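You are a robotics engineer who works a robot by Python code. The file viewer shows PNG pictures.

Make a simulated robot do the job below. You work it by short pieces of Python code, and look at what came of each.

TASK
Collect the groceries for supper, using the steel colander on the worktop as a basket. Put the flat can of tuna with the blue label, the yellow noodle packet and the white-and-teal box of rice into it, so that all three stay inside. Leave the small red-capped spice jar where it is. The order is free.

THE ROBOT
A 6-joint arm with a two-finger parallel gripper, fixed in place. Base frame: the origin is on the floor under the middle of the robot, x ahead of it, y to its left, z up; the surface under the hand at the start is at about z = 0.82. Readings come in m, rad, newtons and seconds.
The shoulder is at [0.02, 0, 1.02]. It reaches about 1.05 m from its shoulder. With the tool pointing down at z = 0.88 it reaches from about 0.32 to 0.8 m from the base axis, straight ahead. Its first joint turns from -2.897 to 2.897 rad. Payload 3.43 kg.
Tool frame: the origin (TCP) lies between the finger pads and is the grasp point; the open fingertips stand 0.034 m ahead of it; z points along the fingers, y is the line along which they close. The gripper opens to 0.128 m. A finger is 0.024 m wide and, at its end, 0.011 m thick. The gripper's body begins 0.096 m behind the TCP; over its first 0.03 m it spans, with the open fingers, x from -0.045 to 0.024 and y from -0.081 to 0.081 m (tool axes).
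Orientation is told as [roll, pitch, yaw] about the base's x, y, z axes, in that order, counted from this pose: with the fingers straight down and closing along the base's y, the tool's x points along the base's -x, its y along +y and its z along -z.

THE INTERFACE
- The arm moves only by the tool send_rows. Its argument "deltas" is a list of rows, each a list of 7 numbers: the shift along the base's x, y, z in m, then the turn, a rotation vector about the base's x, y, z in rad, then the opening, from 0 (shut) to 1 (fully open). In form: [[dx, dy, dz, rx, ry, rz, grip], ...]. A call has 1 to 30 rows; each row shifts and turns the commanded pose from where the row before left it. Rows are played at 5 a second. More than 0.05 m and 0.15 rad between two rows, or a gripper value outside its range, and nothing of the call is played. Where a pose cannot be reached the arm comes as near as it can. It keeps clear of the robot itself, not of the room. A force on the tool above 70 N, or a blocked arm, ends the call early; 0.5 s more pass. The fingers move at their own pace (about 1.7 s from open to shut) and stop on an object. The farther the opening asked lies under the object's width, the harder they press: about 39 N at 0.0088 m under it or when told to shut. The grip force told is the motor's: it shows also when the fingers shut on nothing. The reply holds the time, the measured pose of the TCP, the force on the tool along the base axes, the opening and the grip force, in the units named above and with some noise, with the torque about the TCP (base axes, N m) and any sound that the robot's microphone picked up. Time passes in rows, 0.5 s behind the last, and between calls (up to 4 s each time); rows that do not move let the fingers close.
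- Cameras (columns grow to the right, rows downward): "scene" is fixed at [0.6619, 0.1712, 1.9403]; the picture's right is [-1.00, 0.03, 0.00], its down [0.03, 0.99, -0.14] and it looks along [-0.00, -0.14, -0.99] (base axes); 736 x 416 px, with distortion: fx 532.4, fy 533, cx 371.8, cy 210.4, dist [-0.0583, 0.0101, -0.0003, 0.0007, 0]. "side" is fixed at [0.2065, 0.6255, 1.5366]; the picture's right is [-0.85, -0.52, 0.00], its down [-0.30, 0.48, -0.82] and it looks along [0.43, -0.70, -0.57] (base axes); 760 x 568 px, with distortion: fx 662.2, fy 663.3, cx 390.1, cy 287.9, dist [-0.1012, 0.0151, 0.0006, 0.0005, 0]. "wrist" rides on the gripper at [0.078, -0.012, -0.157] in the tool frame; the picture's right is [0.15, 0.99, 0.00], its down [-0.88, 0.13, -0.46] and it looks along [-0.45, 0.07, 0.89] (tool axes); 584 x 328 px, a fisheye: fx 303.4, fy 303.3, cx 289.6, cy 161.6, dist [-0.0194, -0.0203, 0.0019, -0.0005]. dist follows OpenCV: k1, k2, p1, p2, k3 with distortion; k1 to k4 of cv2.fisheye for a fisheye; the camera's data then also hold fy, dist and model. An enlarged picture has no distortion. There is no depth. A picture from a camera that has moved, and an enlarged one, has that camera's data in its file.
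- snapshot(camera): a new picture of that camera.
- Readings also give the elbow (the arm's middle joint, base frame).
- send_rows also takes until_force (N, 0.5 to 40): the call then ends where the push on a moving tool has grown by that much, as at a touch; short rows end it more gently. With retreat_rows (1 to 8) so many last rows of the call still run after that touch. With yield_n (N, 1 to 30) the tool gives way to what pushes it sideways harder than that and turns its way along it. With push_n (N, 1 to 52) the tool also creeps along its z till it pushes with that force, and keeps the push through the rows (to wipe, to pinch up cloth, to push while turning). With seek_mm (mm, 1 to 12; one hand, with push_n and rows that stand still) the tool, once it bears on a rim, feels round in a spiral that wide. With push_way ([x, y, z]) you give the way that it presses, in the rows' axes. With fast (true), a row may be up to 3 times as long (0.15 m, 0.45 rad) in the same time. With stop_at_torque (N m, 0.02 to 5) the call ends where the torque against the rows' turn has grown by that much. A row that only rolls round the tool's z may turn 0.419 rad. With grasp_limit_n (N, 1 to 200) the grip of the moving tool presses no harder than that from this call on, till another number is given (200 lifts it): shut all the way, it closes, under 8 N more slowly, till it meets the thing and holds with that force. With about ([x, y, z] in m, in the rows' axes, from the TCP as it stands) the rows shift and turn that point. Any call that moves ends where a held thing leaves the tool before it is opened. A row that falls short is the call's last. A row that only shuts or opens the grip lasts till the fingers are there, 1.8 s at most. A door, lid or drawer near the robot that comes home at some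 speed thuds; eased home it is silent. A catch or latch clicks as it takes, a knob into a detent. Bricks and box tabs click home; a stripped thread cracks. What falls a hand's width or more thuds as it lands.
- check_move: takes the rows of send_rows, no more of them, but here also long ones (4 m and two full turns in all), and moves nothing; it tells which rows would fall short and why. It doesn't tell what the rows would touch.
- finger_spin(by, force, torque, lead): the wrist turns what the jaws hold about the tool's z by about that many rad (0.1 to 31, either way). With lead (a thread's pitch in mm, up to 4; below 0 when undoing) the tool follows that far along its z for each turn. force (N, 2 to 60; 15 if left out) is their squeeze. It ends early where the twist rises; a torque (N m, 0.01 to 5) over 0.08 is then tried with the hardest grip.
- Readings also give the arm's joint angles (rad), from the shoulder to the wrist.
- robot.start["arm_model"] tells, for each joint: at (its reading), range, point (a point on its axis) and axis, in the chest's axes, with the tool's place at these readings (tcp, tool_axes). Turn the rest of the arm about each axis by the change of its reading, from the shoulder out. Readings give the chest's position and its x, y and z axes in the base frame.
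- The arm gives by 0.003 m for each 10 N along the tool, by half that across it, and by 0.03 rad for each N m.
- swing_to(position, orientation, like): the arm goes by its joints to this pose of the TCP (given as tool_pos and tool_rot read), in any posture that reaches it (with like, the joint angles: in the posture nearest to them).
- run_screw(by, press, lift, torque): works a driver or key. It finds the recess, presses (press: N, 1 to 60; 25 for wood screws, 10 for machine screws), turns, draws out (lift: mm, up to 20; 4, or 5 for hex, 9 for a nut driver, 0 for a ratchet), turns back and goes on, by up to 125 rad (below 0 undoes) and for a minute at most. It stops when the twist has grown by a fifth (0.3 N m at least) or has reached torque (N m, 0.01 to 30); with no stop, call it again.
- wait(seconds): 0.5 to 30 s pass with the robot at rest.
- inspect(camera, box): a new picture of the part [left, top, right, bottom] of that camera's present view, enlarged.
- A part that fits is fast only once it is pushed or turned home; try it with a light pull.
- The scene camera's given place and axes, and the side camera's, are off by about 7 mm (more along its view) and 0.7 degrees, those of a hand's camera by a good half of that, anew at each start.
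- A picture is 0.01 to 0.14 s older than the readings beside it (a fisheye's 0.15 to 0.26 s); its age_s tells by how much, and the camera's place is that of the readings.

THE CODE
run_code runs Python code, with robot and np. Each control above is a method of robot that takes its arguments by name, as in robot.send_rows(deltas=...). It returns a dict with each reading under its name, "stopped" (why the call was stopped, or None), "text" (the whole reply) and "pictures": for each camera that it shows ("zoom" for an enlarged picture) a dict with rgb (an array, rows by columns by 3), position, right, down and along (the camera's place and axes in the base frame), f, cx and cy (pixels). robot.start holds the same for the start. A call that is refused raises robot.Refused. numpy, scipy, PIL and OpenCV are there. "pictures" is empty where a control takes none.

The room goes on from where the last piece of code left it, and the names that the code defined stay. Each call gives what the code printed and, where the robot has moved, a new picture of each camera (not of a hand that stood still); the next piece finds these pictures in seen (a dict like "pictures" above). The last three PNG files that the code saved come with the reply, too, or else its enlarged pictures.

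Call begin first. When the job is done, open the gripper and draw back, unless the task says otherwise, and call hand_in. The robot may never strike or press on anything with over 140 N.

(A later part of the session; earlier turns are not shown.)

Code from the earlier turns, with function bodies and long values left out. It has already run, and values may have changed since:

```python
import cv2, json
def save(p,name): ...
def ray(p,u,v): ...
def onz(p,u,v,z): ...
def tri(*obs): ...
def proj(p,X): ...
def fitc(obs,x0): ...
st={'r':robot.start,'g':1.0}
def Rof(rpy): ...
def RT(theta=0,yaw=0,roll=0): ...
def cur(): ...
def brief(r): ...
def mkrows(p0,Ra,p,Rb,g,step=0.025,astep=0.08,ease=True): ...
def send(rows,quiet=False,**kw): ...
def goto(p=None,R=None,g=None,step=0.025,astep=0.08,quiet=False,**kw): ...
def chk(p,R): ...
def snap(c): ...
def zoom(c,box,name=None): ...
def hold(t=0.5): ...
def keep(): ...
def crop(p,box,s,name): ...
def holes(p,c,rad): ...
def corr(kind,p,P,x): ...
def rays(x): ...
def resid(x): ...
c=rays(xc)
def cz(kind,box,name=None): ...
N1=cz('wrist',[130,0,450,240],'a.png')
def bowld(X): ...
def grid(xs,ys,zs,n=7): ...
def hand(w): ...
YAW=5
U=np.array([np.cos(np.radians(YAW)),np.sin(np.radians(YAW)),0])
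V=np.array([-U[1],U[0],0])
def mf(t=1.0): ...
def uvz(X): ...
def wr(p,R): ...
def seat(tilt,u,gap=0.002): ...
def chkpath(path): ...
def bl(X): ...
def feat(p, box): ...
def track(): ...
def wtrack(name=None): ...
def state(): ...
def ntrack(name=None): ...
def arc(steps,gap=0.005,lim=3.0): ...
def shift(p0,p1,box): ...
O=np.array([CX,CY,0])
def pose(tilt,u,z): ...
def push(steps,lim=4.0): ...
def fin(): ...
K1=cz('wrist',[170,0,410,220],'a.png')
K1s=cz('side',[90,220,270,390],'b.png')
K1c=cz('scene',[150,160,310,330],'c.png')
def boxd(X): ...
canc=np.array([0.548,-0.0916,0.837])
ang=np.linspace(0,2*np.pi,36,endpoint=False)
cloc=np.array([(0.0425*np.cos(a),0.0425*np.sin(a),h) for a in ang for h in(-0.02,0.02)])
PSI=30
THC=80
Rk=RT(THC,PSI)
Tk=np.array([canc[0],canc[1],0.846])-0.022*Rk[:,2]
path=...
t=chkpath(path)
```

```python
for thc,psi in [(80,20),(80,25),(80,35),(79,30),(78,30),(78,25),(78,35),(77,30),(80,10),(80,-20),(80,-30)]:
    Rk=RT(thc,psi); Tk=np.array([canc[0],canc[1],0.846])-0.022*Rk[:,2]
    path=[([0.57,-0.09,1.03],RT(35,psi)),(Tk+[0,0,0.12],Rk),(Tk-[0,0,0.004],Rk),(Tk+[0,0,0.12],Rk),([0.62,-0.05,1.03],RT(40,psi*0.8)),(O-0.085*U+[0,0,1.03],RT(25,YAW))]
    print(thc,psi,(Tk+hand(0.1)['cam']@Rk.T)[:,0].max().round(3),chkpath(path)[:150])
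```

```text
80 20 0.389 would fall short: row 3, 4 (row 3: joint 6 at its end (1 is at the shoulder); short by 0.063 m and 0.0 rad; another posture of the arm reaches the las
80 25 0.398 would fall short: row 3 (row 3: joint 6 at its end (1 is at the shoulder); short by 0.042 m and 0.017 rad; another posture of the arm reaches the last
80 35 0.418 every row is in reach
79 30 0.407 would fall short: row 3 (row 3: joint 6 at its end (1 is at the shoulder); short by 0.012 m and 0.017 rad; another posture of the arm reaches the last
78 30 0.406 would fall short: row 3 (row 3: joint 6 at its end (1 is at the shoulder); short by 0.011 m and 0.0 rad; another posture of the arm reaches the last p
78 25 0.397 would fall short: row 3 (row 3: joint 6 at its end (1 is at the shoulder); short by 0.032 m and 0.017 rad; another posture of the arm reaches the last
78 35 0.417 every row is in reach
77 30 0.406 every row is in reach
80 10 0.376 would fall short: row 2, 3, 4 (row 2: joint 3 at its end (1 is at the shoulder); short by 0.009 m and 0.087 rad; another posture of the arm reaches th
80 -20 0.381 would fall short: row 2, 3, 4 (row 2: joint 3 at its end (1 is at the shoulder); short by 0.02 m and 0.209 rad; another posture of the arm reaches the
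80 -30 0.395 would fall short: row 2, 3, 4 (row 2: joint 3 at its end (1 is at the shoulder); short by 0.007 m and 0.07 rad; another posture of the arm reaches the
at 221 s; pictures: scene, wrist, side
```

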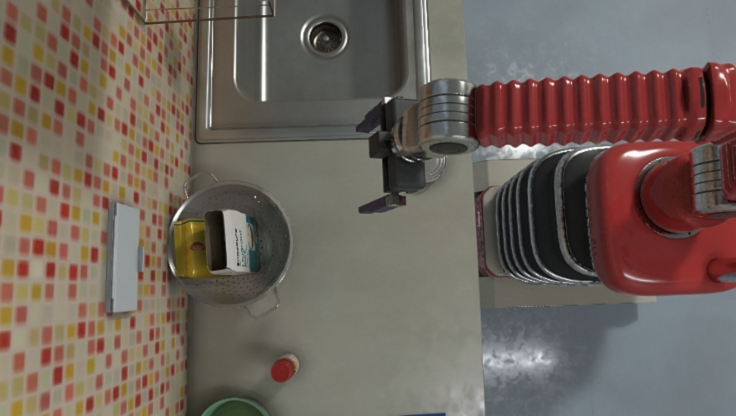

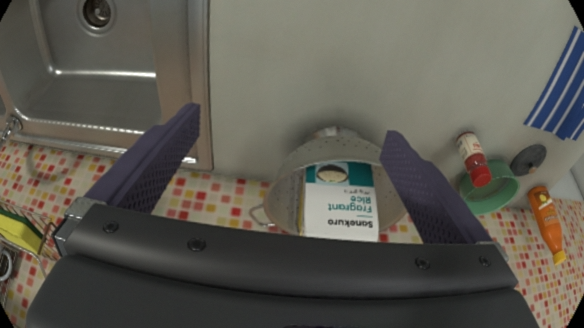

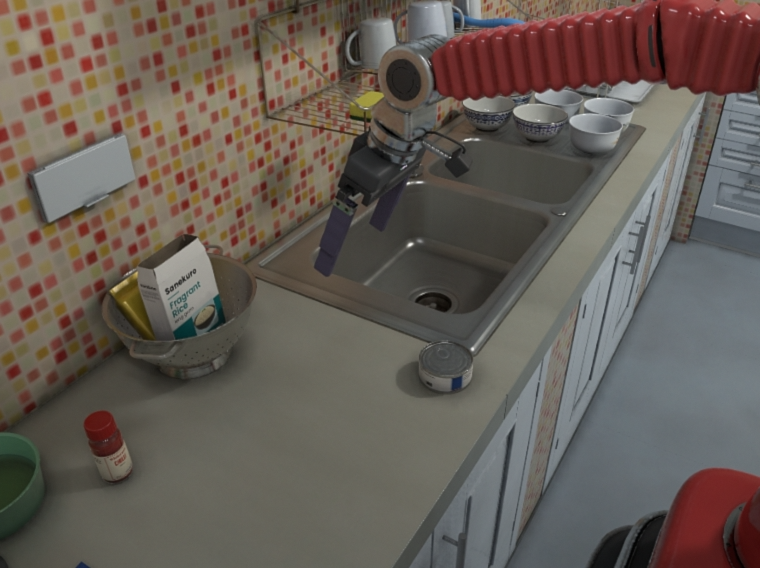

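```python
PSI=35;THC=79.5
Rk=RT(THC,PSI); Tk=np.array([canc[0],canc[1],0.846])-0.022*Rk[:,2]
goto([0.57,-0.09,1.03],RT(35,PSI),g=0.86,quiet=True)
goto(Tk+[0,0,0.12],Rk,astep=0.06); print(st['r']['joint angles'])
goto(Tk+[0,0,0.06],Rk,step=0.01); print(st['r']['joint angles'])
L1=cz('wrist',[130,0,450,240],'a.png')
L1s=cz('side',[380,250,620,450],'b.png')
L1c=cz('scene',[380,80,560,220],'c.png')
```

```text
{'t': 227.1, 'tool_pos': [0.5301, -0.103, 0.9701], 'tool_rot': [0.014, -1.394, 0.591], 'ft_force': [0.2, 0.3, -0.2], 'wrist_torque': [0.0, -0.04, -0.01], 'gripper_width': 0.1098, 'finger_force': 0.0, 'stopped': None}
   ["joints allow a turn about the tool's z of: [5.585, -0.175]"]
[0.674, 0.414, 0.0, 2.323, 1.768, 1.293, -2.735]
{'t': 229.2, 'tool_pos': [0.5295, -0.1044, 0.908], 'tool_rot': [-0.022, -1.388, 0.638], 'ft_force': [-0.6, -0.3, 0.0], 'wrist_torque': [0.0, 0.01, -0.01], 'gripper_width': 0.1098, 'finger_force': 0.1, 'stopped': None}
   ["joints allow a turn about the tool's z of: [5.76, 0.0]"]
[0.675, 0.576, 0.0, 2.299, 1.792, 1.321, -2.882]
at 230 s; pictures: scene, wrist, side, a.png, b.png, c.png
```

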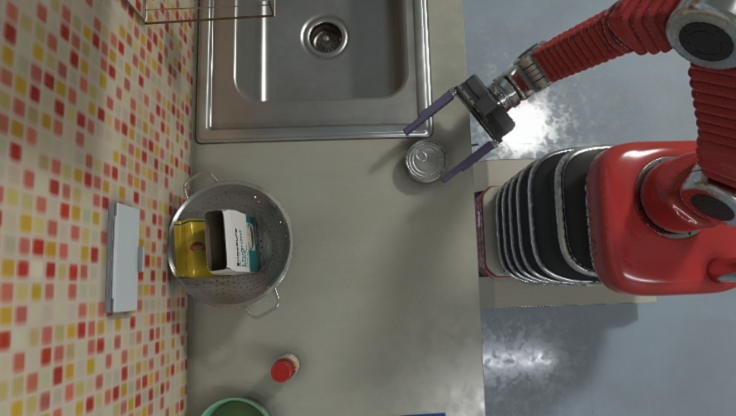

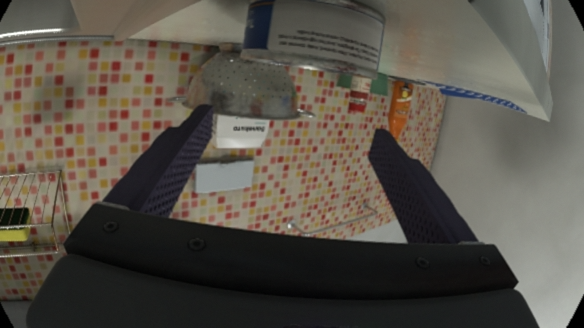

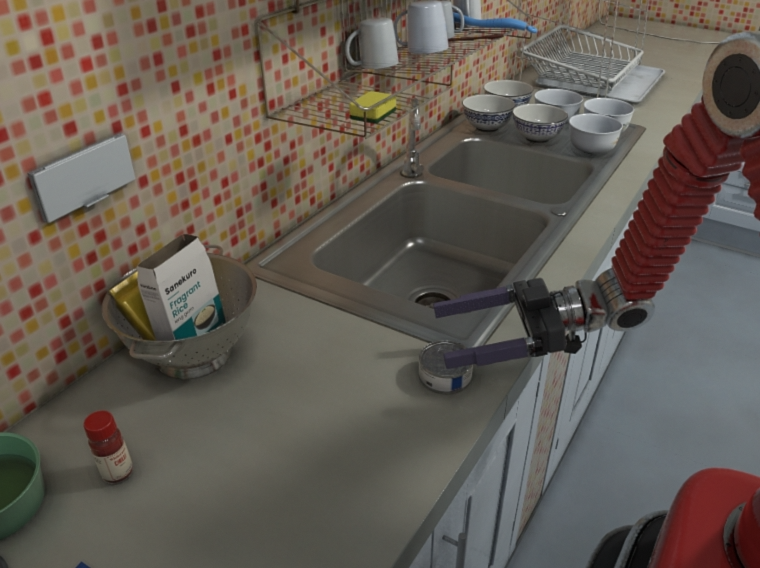

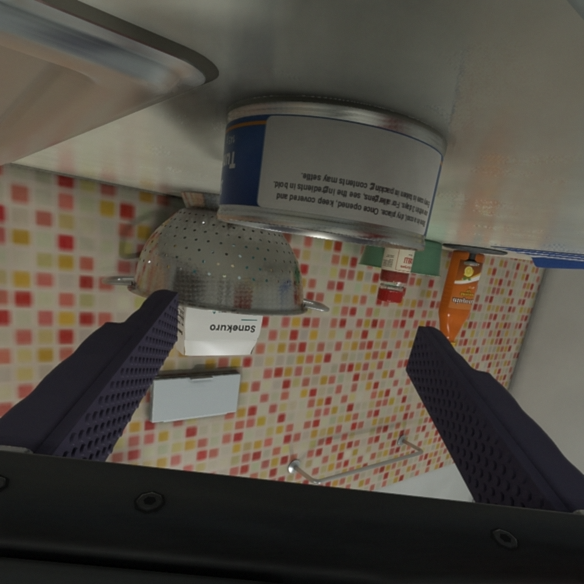

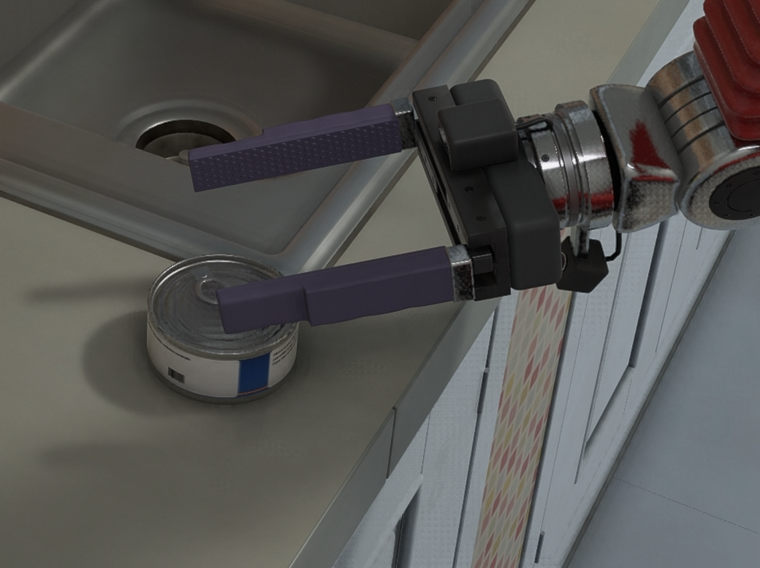

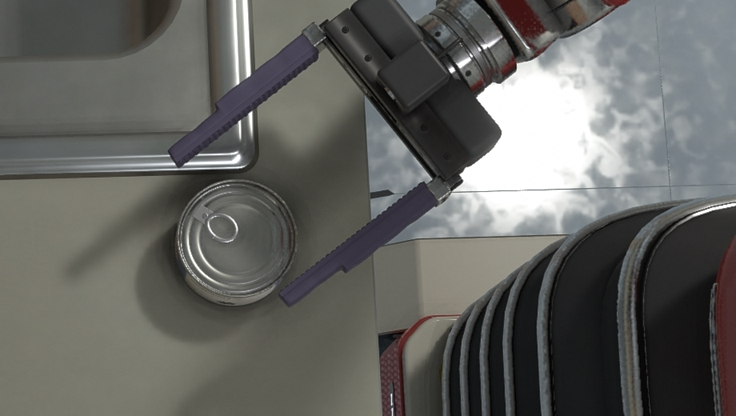

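```python
p,R=cur()
for q in [(222,165),(442,185)]:
    o,d=ray(L1,*q); n=np.array([-d[1],d[0]])/np.hypot(d[0],d[1]); print('silhouette offset',round(float((canc[:2]-o[:2])@n),4))
o,d=ray(L1,330,96); t=(np.linalg.norm(canc[:2]-o[:2])-0.0425)/np.hypot(d[0],d[1]); print('bottom z',(o+t*d).round(4))
o,d=ray(L1,326,233); t=(np.linalg.norm(canc[:2]-o[:2])-0.0425)/np.hypot(d[0],d[1]); print('top z',(o+t*d).round(4))
print('tips',tri((L1s,192,150),(L1c,179,166)),tri((L1s,218,291),(L1c,280,293)), (p+R@np.array([-.012,-.055,.034])).round(4),(p+R@np.array([-.012,.055,.034])).round(4))
goto(Tk+[0,0,0.025],Rk,step=0.006,until_force=4)
r=goto(Tk,Rk,step=0.003,until_force=3); print(st['r']['joint angles'],mf(0.6))
L2=cz('wrist',[130,0,450,240],'a.png')
L2s=cz('side',[380,270,620,470],'b.png')
L2c=cz('scene',[380,80,560,220],'c.png')
```

```text
silhouette offset 0.0409
silhouette offset -0.0444
bottom z [ 0.5173 -0.1212  0.8225]
top z [ 0.5137 -0.1169  0.8605]
tips (array([ 0.5908, -0.1265,  0.9233]), [0.0018, 0.0018]) (array([ 0.5271, -0.0407,  0.9116]), [0.0003, 0.0003]) [ 0.5903 -0.1285  0.9137] [ 0.5266 -0.0388  0.9133]
{'t': 231.9, 'tool_pos': [0.5304, -0.104, 0.8762], 'tool_rot': [0.016, -1.394, 0.587], 'ft_force': [0.4, 1.0, 0.3], 'wrist_torque': [-0.02, -0.01, 0.0], 'gripper_width': 0.1098, 'finger_force': 0.0, 'stopped': None}
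   ["joints allow a turn about the tool's z of: [5.934, 0.0]"]
{'t': 234.3, 'tool_pos': [0.5304, -0.104, 0.8507], 'tool_rot': [0.004, -1.384, 0.611], 'ft_force': [-0.4, 0.0, 0.2], 'wrist_torque': [0.02, -0.01, -0.01], 'gripper_width': 0.1098, 'finger_force': 0.1, 'stopped': None}
   ["joints allow a turn about the tool's z of: [5.934, 0.0]"]
[0.672, 0.731, 0.0, 2.262, 1.824, 1.344, -2.995] [ 0.24 -0.03 -0.02]
at 235 s; pictures: scene, wrist, side, a.png, b.png, c.png
```

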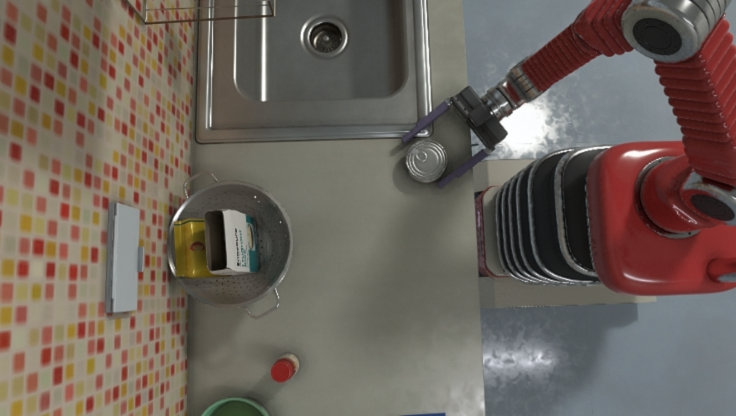

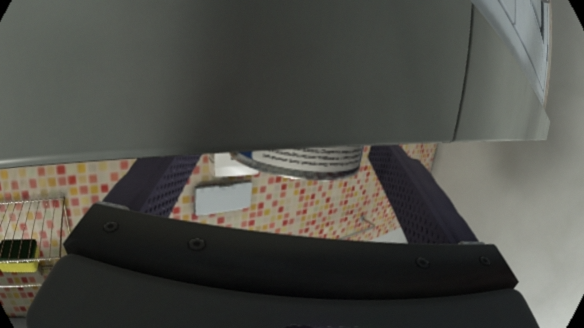

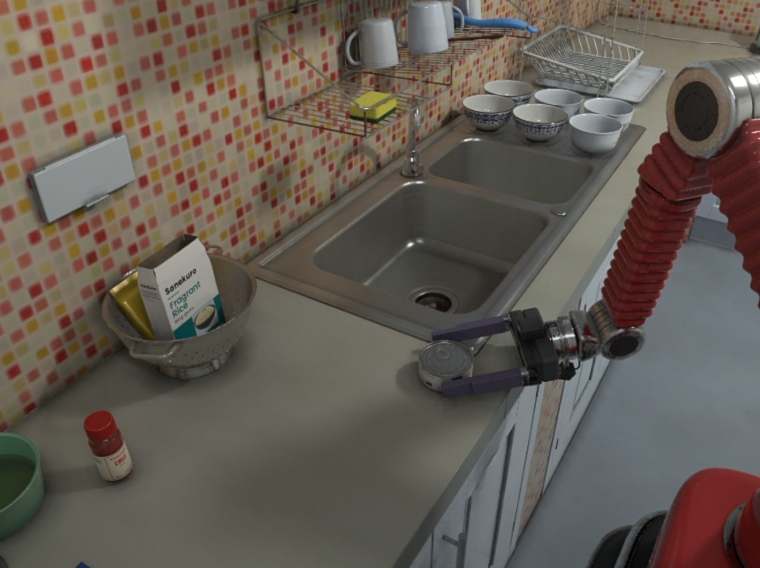

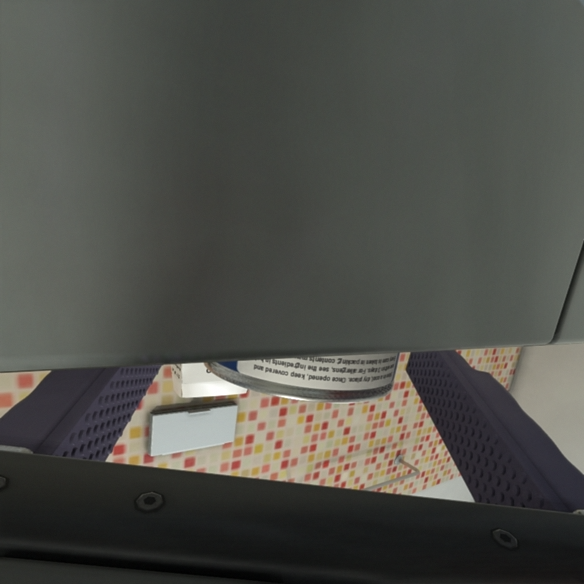

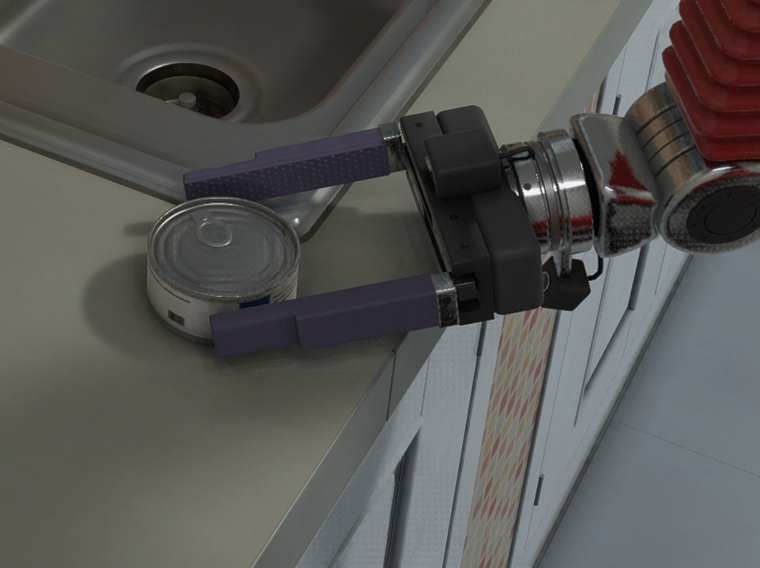

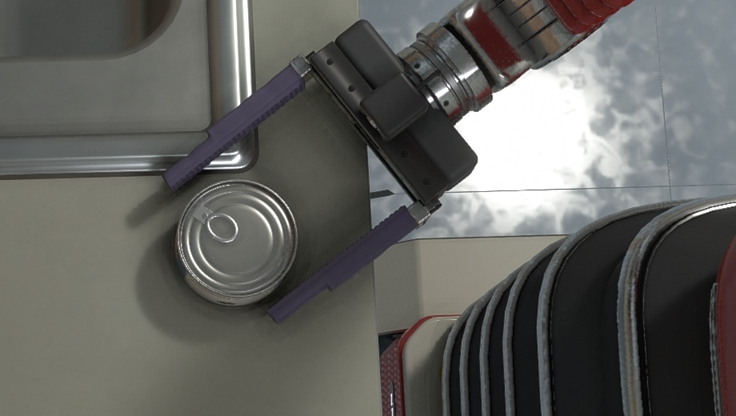

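```python
send([[0,0,0,0,0,0,0.0]],grasp_limit_n=30); print(mf(1.0)); brief(st['r'])
Pk=cur()
L3c=cz('scene',[380,80,560,220],'c.png')
for i in range(4):
    r=send([[0,0,0.004,0,0,0,0]],quiet=True); print(r['tool_pos'],r['gripper_width'],r['finger_force'],mf(0.5))
goto(Pk[0]+[0,0,0.05],step=0.008); print(mf(1.0))
L3=cz('wrist',[130,0,450,240],'a.png')
L3s=cz('side',[380,270,620,470],'b.png')
```

```text
{'t': 237.0, 'tool_pos': [0.5303, -0.1039, 0.8506], 'tool_rot': [0.01, -1.382, 0.605], 'ft_force': [1.9, -1.0, 2.1], 'wrist_torque': [-0.08, 0.0, 0.02], 'gripper_width': 0.0843, 'finger_force': 26.8, 'stopped': None}
   ['mean force: [0.22, 0.2, 0.67]', "joints allow a turn about the tool's z of: [5.934, 0.0]"]
[1.74 0.12 2.94]
{'t': 238.0, 'tool_pos': [0.5303, -0.1039, 0.8506], 'tool_rot': [0.009, -1.382, 0.605], 'ft_force': [1.9, 0.3, 2.6], 'wrist_torque': [0.02, 0.01, -0.02], 'gripper_width': 0.0844, 'finger_force': 26.4, 'stopped': None}
   ['mean force: [1.74, 0.12, 2.94]']
[0.5299, -0.1031, 0.8525] 0.0844 26.6 [-0.18  0.06 -1.53]
[0.5312, -0.1033, 0.8593] 0.0844 26.7 [-0.04 -0.4  -1.56]
[0.5305, -0.1032, 0.8623] 0.0844 26.4 [-0.33  0.01 -1.57]
[0.5306, -0.103, 0.8661] 0.0844 26.2 [-0.19 -0.28 -1.57]
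{'t': 244.1, 'tool_pos': [0.5305, -0.1049, 0.9009], 'tool_rot': [0.012, -1.382, 0.605], 'ft_force': [-0.1, -0.3, -0.9], 'wrist_torque': [-0.02, 0.01, 0.01], 'gripper_width': 0.0844, 'finger_force': 26.3, 'stopped': None}
   ["joints allow a turn about the tool's z of: [5.76, 0.0]"]
[-0.22 -0.05 -1.58]
at 246 s; pictures: scene, wrist, side, c.png, a.png, b.png
```

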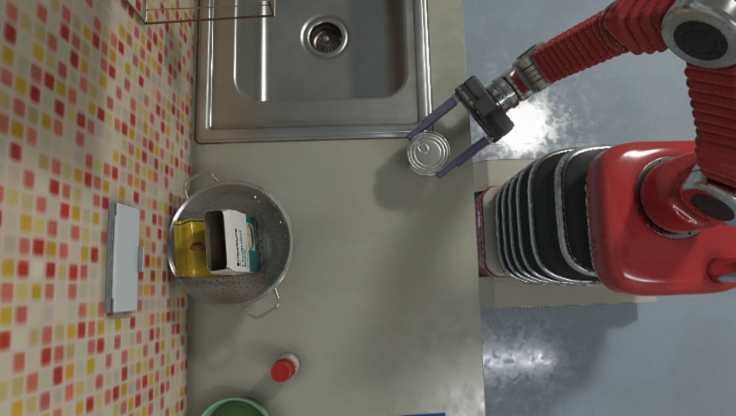

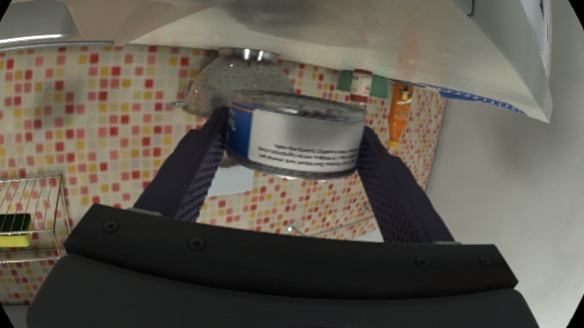

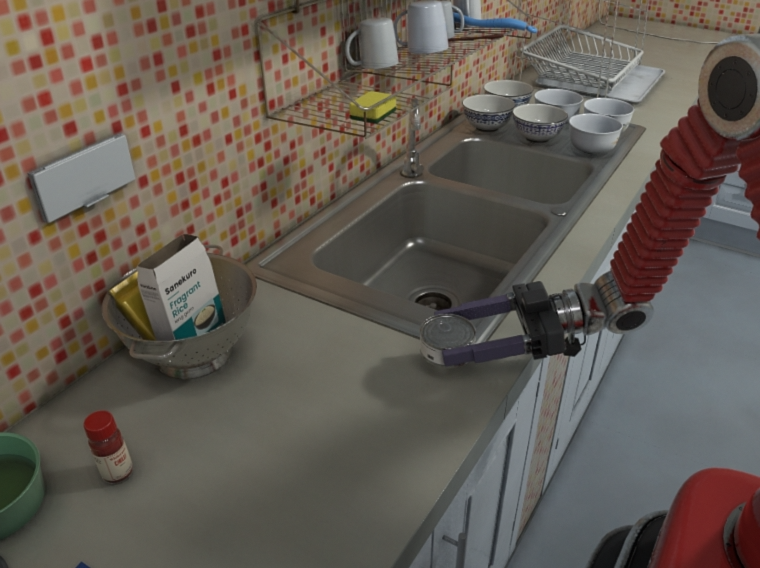

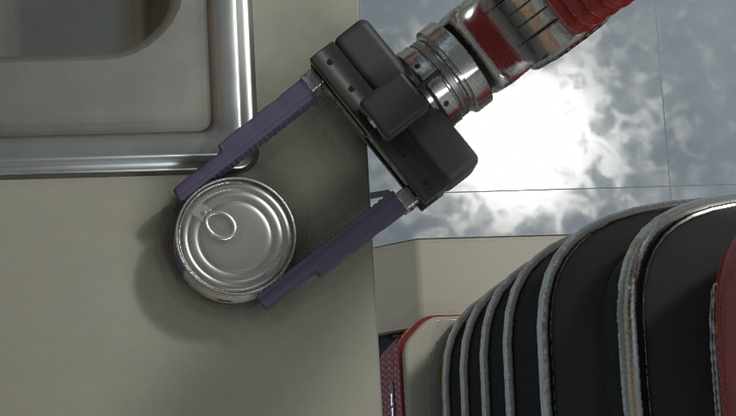

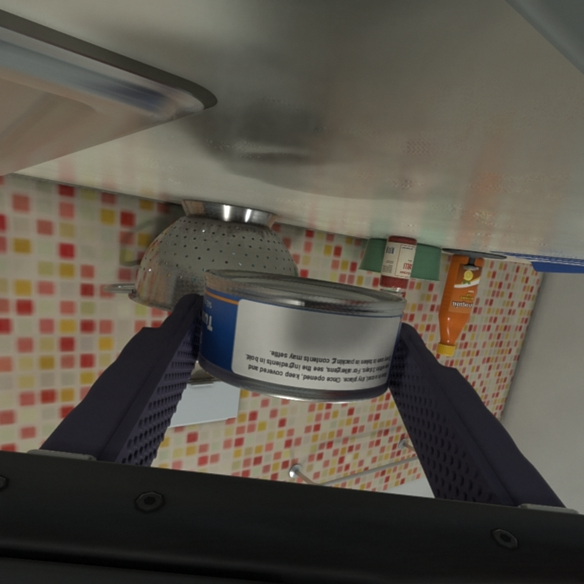

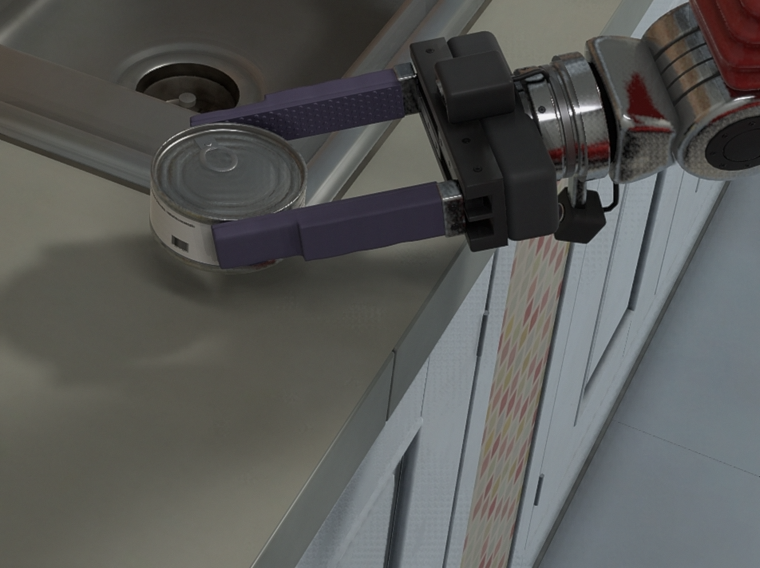

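```python
cref=feat(L3,(225,300,385,400))
def ctrack(name=None):
    p=zoom('wrist',[130,0,450,240],name); g=cv2.cvtColor(p['rgb'],cv2.COLOR_RGB2GRAY)
    m=cv2.matchTemplate(g,cref,cv2.TM_CCOEFF_NORMED); _,s,_,l=cv2.minMaxLoc(m); return (l[0]-225,l[1]-300,round(s,2))
cc=(np.array([0.549,-0.0925,0.838])-Pk[0])@Pk[1]; cc[1]=0
cp=cc+cloc@Pk[1]; print(cc)
def cpose(th,u,z,v=0):
    R=RT(th,YAW); return O+u*U+v*V+[0,0,z]-R@cc,R
path=[(Pk[0]+[0,0,0.11],Pk[1]),([0.60,-0.04,0.98],RT(45,28)),([0.71,0.045,1.0],RT(28,10)),cpose(25,-0.16,1.01),cpose(24,-0.082,1.005),cpose(19,-0.075,0.95),cpose(16.5,-0.07,0.90)]
t=chkpath(path); print(t); assert t.startswith('every')
for p,R in path[:4]:
    goto(p,R,step=0.018,astep=0.06,quiet=True); print(st['r']['gripper_width'],mf(0.5),ctrack())
goto(*path[4],step=0.012); print(mf(1.0),ctrack())
M1=cz('wrist',[100,0,480,240],'a.png')
M1s=cz('side',[90,180,330,390],'b.png')
```

```text
[0.00827262 0.         0.02382859]
every row is in reach
0.0844 [ 0.    0.26 -2.05] (0, 0, 0.98)
0.0844 [-0.22  0.14 -1.51] (0, 0, 0.51)
0.0844 [ 0.13 -0.24 -1.54] (0, 0, 0.62)
0.0844 [-0.35  0.25 -1.56] (0, 0, 0.63)
{'t': 259.7, 'tool_pos': [0.8468, 0.0731, 1.032], 'tool_rot': [0.003, -0.417, 0.084], 'ft_force': [-0.2, -0.9, -2.0], 'wrist_torque': [-0.02, 0.0, 0.06], 'gripper_width': 0.0844, 'finger_force': 26.9, 'stopped': None}
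   ["joints allow a turn about the tool's z of: [2.967, -2.967]"]
[-0.1  -0.09 -1.61] (0, 0, 0.6)
at 261 s; pictures: scene, wrist, side, a.png, b.png
```

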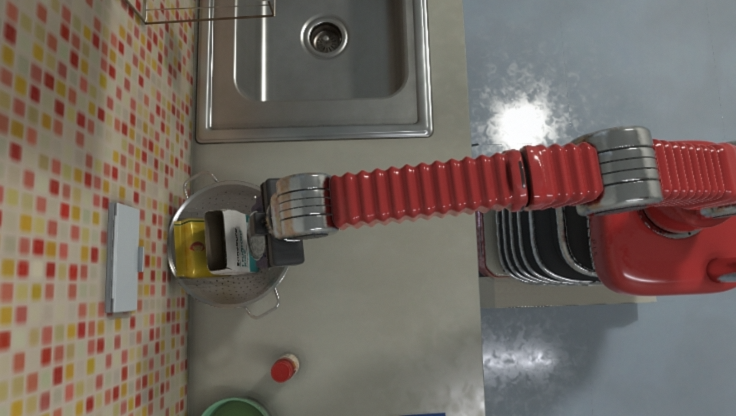

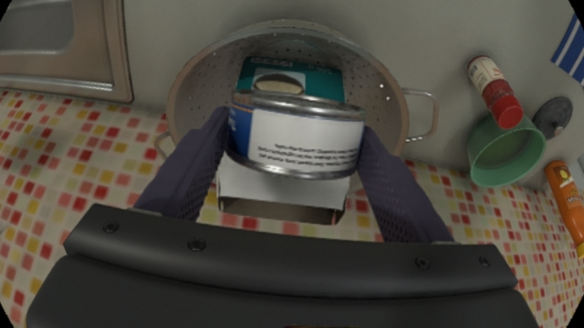

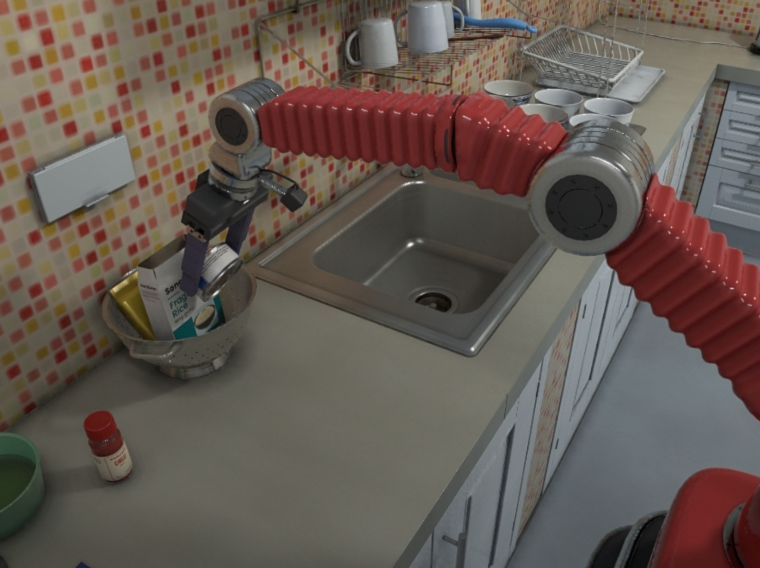

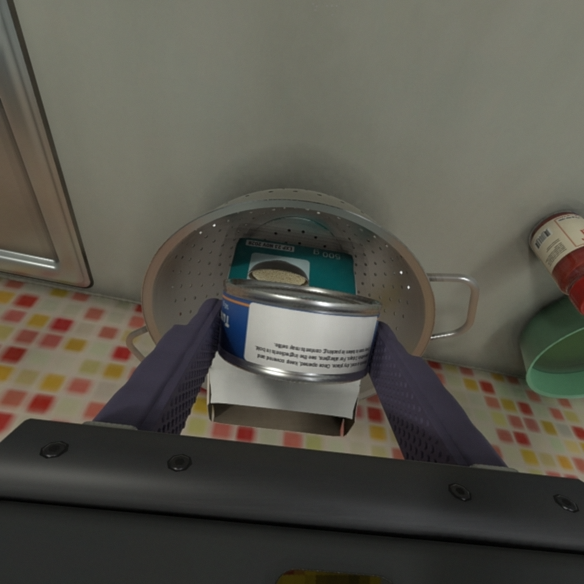

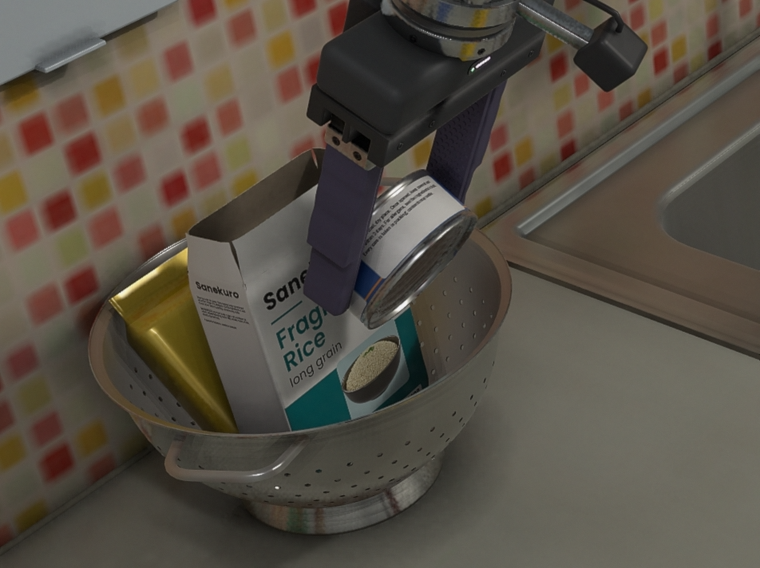

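```python
FC=np.array([-0.12,0,-1.6])
def cstate():
    p,R=cur(); X=p+cp@R.T
    return 'can',uvz(p+R@cc).tolist(),'th',round(-np.degrees(st['r']['tool_rot'][1]),1),'boxgap',round(float(boxd(X).min()),4),'bowlgap',round(float(bowld(X).min()),4),'fing',round(float(bowld(p+hand(0.085)['fing']@R.T).min()),4)
for th,u,z in [(21,-.076,.975),(18.5,-.071,.95),(17,-.069,.93),(16,-.069,.917),(16,-.069,.911),(16,-.069,.907),(16,-.069,.904),(16,-.069,.901),(16,-.069,.898),(16,-.069,.895)]:
    p,R=cpose(th,u,z); r=goto(p,R,step=0.005,astep=0.02,quiet=True); f=mf(0.6)-FC
    print((th,u,z),f.round(2),cstate(),[l for l in r['text'].split('\n') if 'reach' in l])
    if np.linalg.norm(f)>0.9: break
M2=cz('wrist',[100,0,480,240],'a.png')
M2s=cz('side',[90,200,300,390],'b.png')
M2c=cz('scene',[150,160,310,330],'c.png')
```

```text
(21, -0.076, 0.975) [0.51 0.03 0.02] ('can', [-0.0747, -0.0009, 0.9746], 'th', np.float64(21.1), 'boxgap', 0.0092, 'bowlgap', 0.02, 'fing', 0.0287) []
(18.5, -0.071, 0.95) [-0.08 -0.06 -0.25] ('can', [-0.072, -0.0002, 0.9495], 'th', np.float64(18.2), 'boxgap', 0.0059, 'bowlgap', 0.0104, 'fing', 0.0194) []
(17, -0.069, 0.93) [-0.09  0.01  0.13] ('can', [-0.0681, -0.0017, 0.9309], 'th', np.float64(17.1), 'boxgap', 0.0012, 'bowlgap', 0.0073, 'fing', 0.0171) []
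(16, -0.069, 0.917) [-0.27  0.28  0.31] ('can', [-0.0689, 0.0014, 0.9163], 'th', np.float64(16.3), 'boxgap', 0.0014, 'bowlgap', 0.0047, 'fing', 0.0106) []
(16, -0.069, 0.911) [ 0.37  0.18 -0.03] ('can', [-0.0697, -0.0003, 0.9116], 'th', np.float64(15.7), 'boxgap', 0.0021, 'bowlgap', 0.0039, 'fing', 0.0091) []
(16, -0.069, 0.907) [ 0.09 -0.03  0.06] ('can', [-0.0685, -0.0013, 0.9065], 'th', np.float64(16.0), 'boxgap', 0.0004, 'bowlgap', 0.0038, 'fing', 0.0087) []
(16, -0.069, 0.904) [ 0.12 -0.01 -0.11] ('can', [-0.0688, 0.001, 0.9044], 'th', np.float64(16.0), 'boxgap', 0.0006, 'bowlgap', 0.0031, 'fing', 0.0086) []
(16, -0.069, 0.901) [ 0.08 -0.43  0.2 ] ('can', [-0.0692, -0.001, 0.901], 'th', np.float64(16.2), 'boxgap', 0.0006, 'bowlgap', 0.0018, 'fing', 0.0071) []
(16, -0.069, 0.898) [1.04 0.16 1.02] ('can', [-0.0691, 0.0006, 0.8986], 'th', np.float64(15.9), 'boxgap', 0.0005, 'bowlgap', 0.0004, 'fing', 0.0062) []
at 277 s; pictures: scene, wrist, side, a.png, b.png, c.png
```

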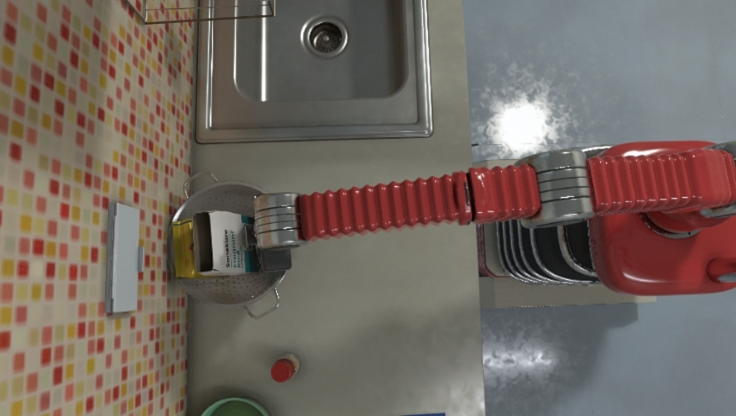

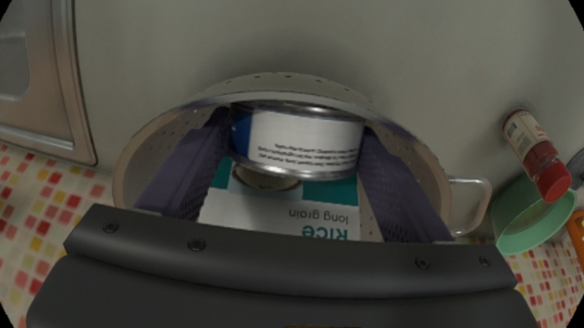

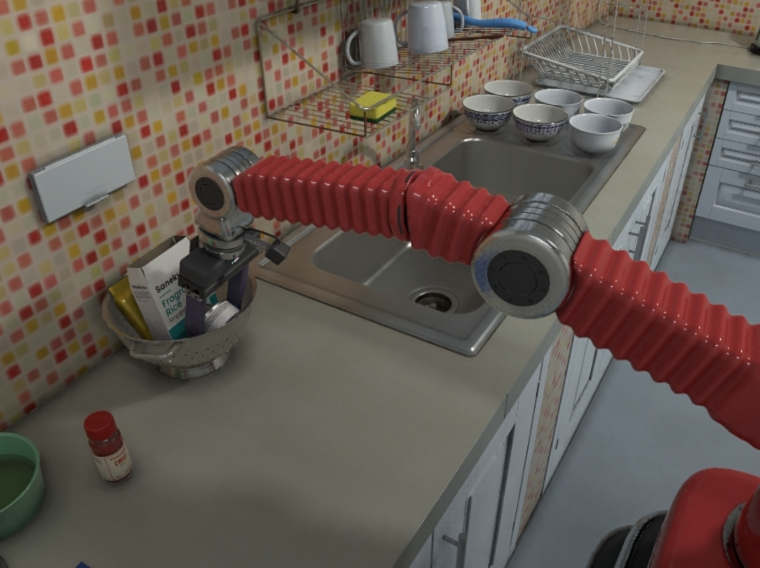

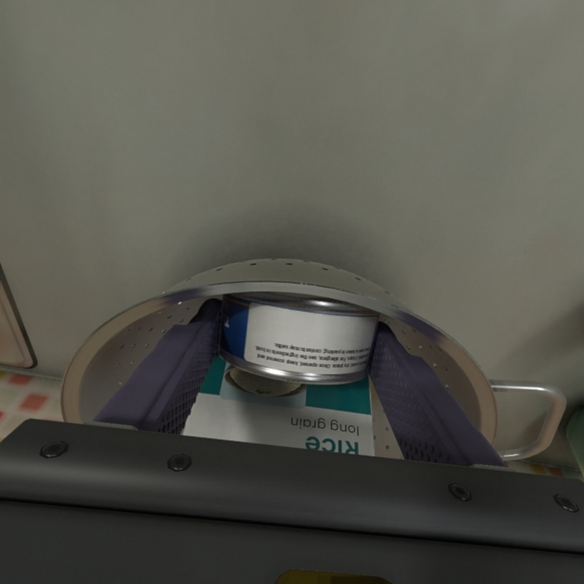

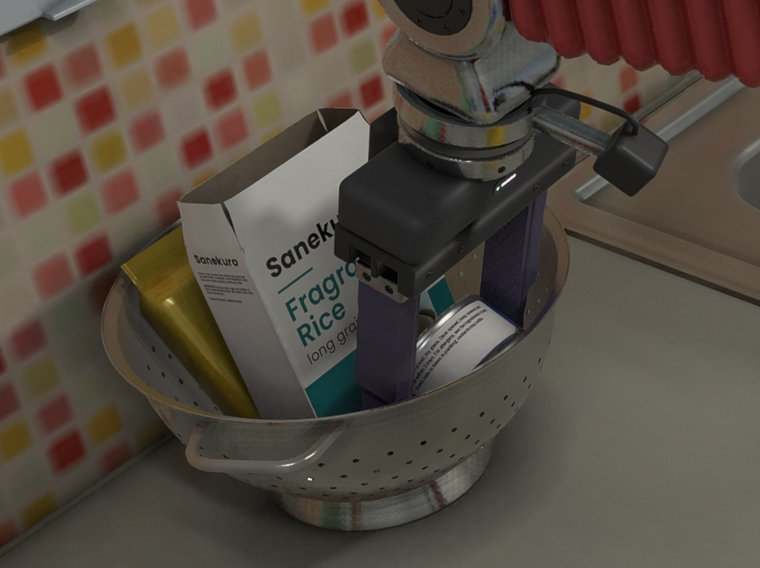

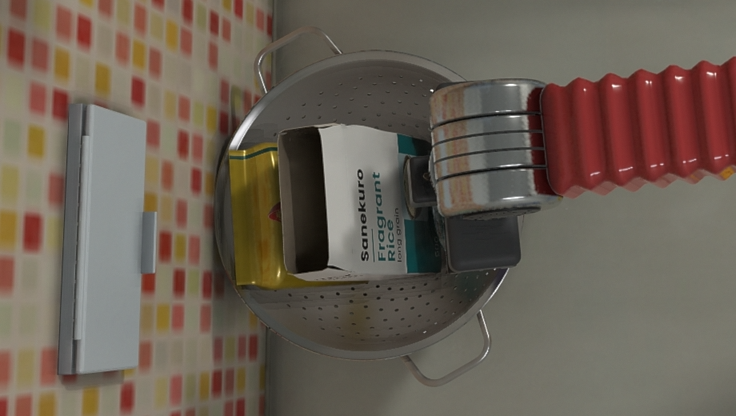

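```python
for obs in [((M2c,318,127),(M2s,360,111)),((M2c,329,266),(M2s,222,205)),((M2c,287,272),(M2s,178,202)),((M2c,407,273),(M2s,305,389),(M2,368,417)),((M2c,235,285),(M2s,121,266))]:
    X,e=tri(*obs); print(uvz(X),e)
hold(3)
M3c=cz('scene',[150,160,310,330],'c.png')
print(shift(M2c,M3c,(275,120,345,280)),shift(K1c,M3c,(400,300,505,390)))
```

```text
[ 0.0142 -0.0506  1.0158] [0.0, 0.0]
[0.0139 0.0498 1.0151] [0.0007, 0.0007]
[0.0457 0.0499 1.0078] [0.0003, 0.0003]
[-0.0165  0.0544  0.9143] [0.0013, 0.0008, 0.0019]
[0.1032 0.0515 0.9519] [0.0003, 0.0003]
(array([0., 0., 0.]), 1.0) (array([0., 0., 0.]), 0.93)
at 280 s; pictures: scene, wrist, side, c.png
```

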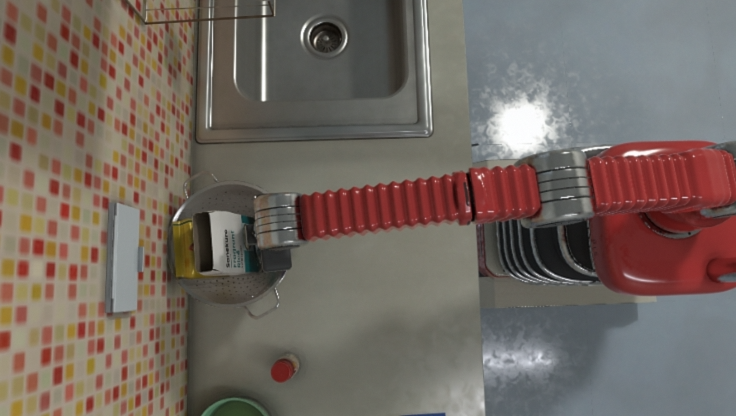

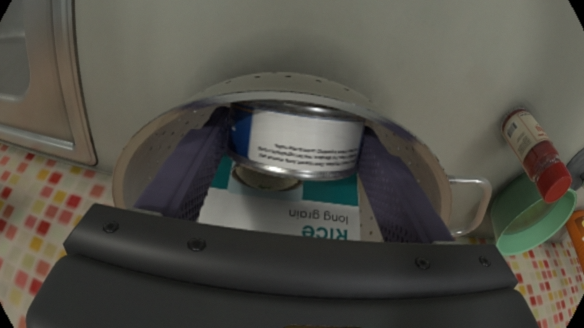

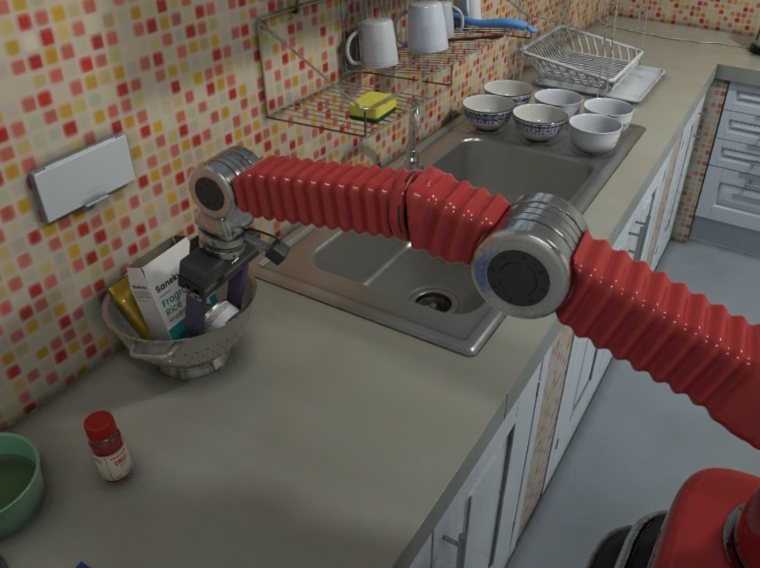

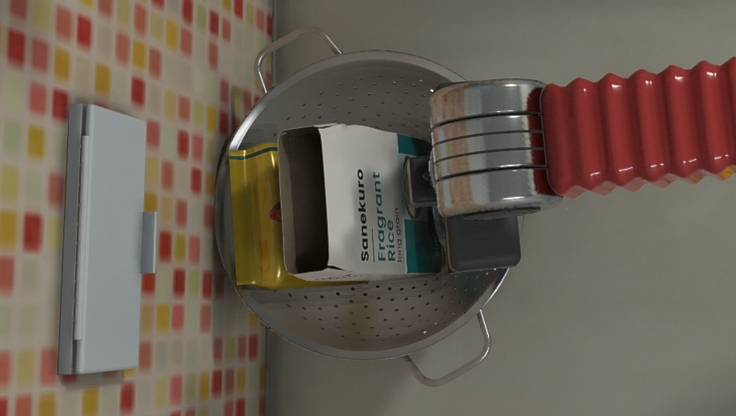

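```python
for i in range(5):
    d=0.0012*U+[0,0,-0.0012]
    send([[*d,0,0,0,0]],quiet=True); f=mf(0.6)-FC; print(f.round(2),cstate())
    if f[2]>1.8 or f[0]<-0.9: break
M4s=cz('side',[90,200,300,390],'b.png')
M4c=cz('scene',[150,160,310,330],'c.png'); print(shift(M2c,M4c,(275,120,345,280)))
```

```text
[ 1.16 -0.06  1.17] ('can', [-0.0674, 0.0004, 0.8973], 'th', np.float64(15.9), 'boxgap', -0.0013, 'bowlgap', 0.0009, 'fing', 0.0076)
[-0.67 -0.17  2.82] ('can', [-0.067, 0.0003, 0.897], 'th', np.float64(15.8), 'boxgap', -0.0017, 'bowlgap', 0.0009, 'fing', 0.008)
(array([0., 0., 0.]), 0.99)
at 283 s; pictures: scene, wrist, side, b.png, c.png
```

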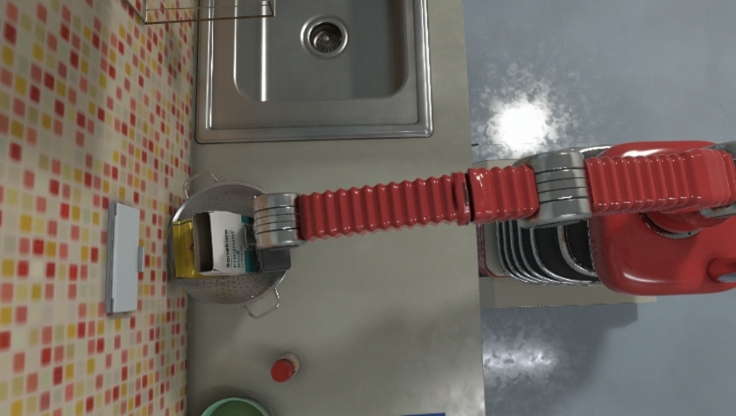

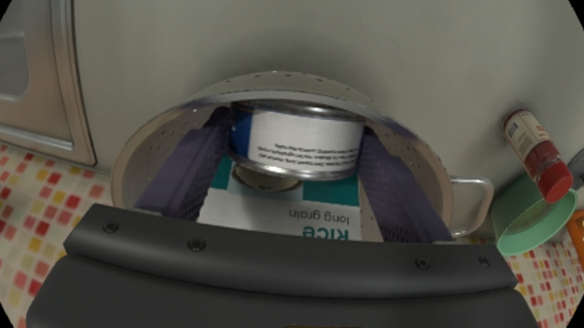

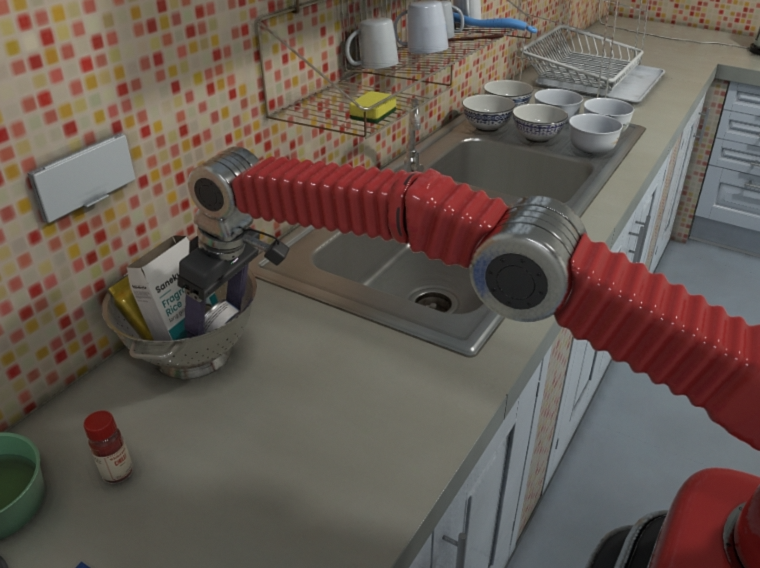

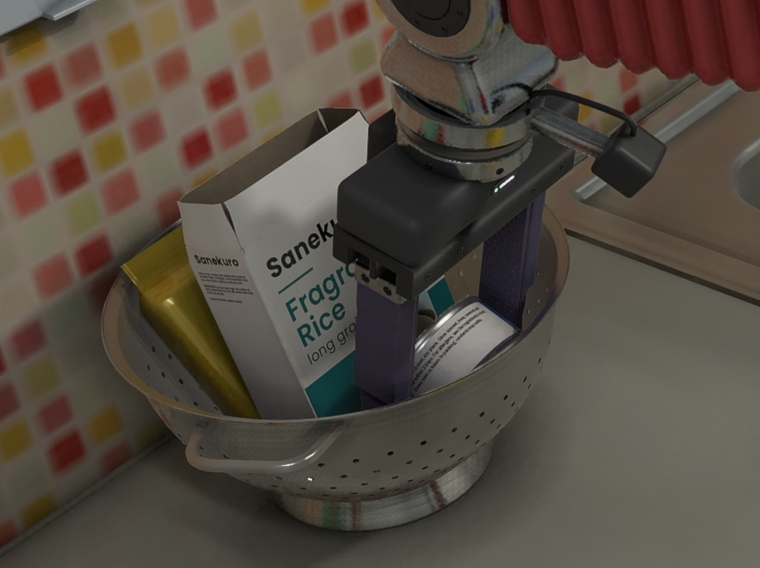

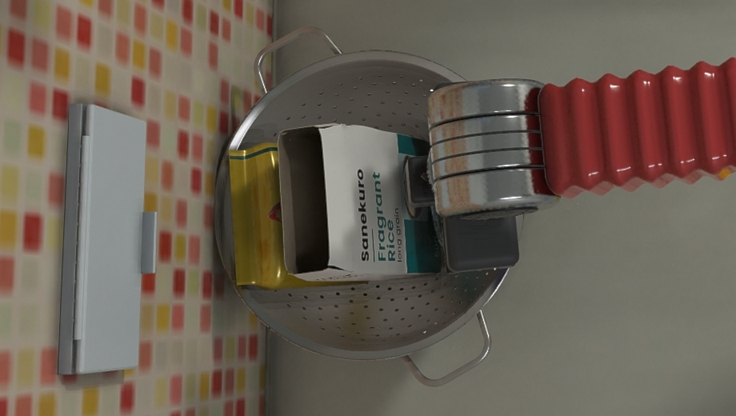

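```python
send([[0,0,0,0,0,0,0.715]]); print(mf(1.5))
M5=cz('wrist',[100,0,480,240],'a.png')
M5c=cz('scene',[150,160,310,330]); print(shift(M2c,M5c,(275,120,345,280)))
p,R=cur()
r=goto(p+[0,0,0.03]-0.005*U,RT(17,YAW),step=0.004,until_force=3); print(mf(0.5))
if not r['stopped']:
    r=goto(p+[0,0,0.075]-0.012*U,RT(21,YAW),step=0.006,astep=0.02,until_force=3)
M6s=cz('side',[90,200,300,390],'b.png')
```

```text
{'t': 283.3, 'tool_pos': [0.8652, 0.0738, 0.921], 'tool_rot': [-0.003, -0.276, 0.089], 'ft_force': [0.1, 0.3, 0.3], 'wrist_torque': [0.0, -0.01, 0.03], 'gripper_width': 0.0912, 'finger_force': 0.1, 'stopped': None}
   ['mean force: [-0.97, -0.11, 1.1]', "joints allow a turn about the tool's z of: [2.967, -2.967]"]
[ 0.04 -0.08  0.04]
(array([0., 0., 0.]), 0.99)
{'t': 287.6, 'tool_pos': [0.8609, 0.0751, 0.9516], 'tool_rot': [-0.005, -0.293, 0.09], 'ft_force': [-0.2, 0.3, 0.3], 'wrist_torque': [-0.01, -0.01, -0.02], 'gripper_width': 0.0912, 'finger_force': 0.0, 'stopped': None}
   ["joints allow a turn about the tool's z of: [2.967, -2.967]"]
[ 0.11 -0.04  0.05]
{'t': 290.6, 'tool_pos': [0.8534, 0.0716, 0.9958], 'tool_rot': [0.001, -0.37, 0.087], 'ft_force': [0.0, 0.5, 0.5], 'wrist_torque': [0.03, -0.01, 0.0], 'gripper_width': 0.0912, 'finger_force': 0.1, 'stopped': None}
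   ["joints allow a turn about the tool's z of: [2.967, -2.967]"]
at 291 s; pictures: scene, wrist, side, a.png, b.png
```

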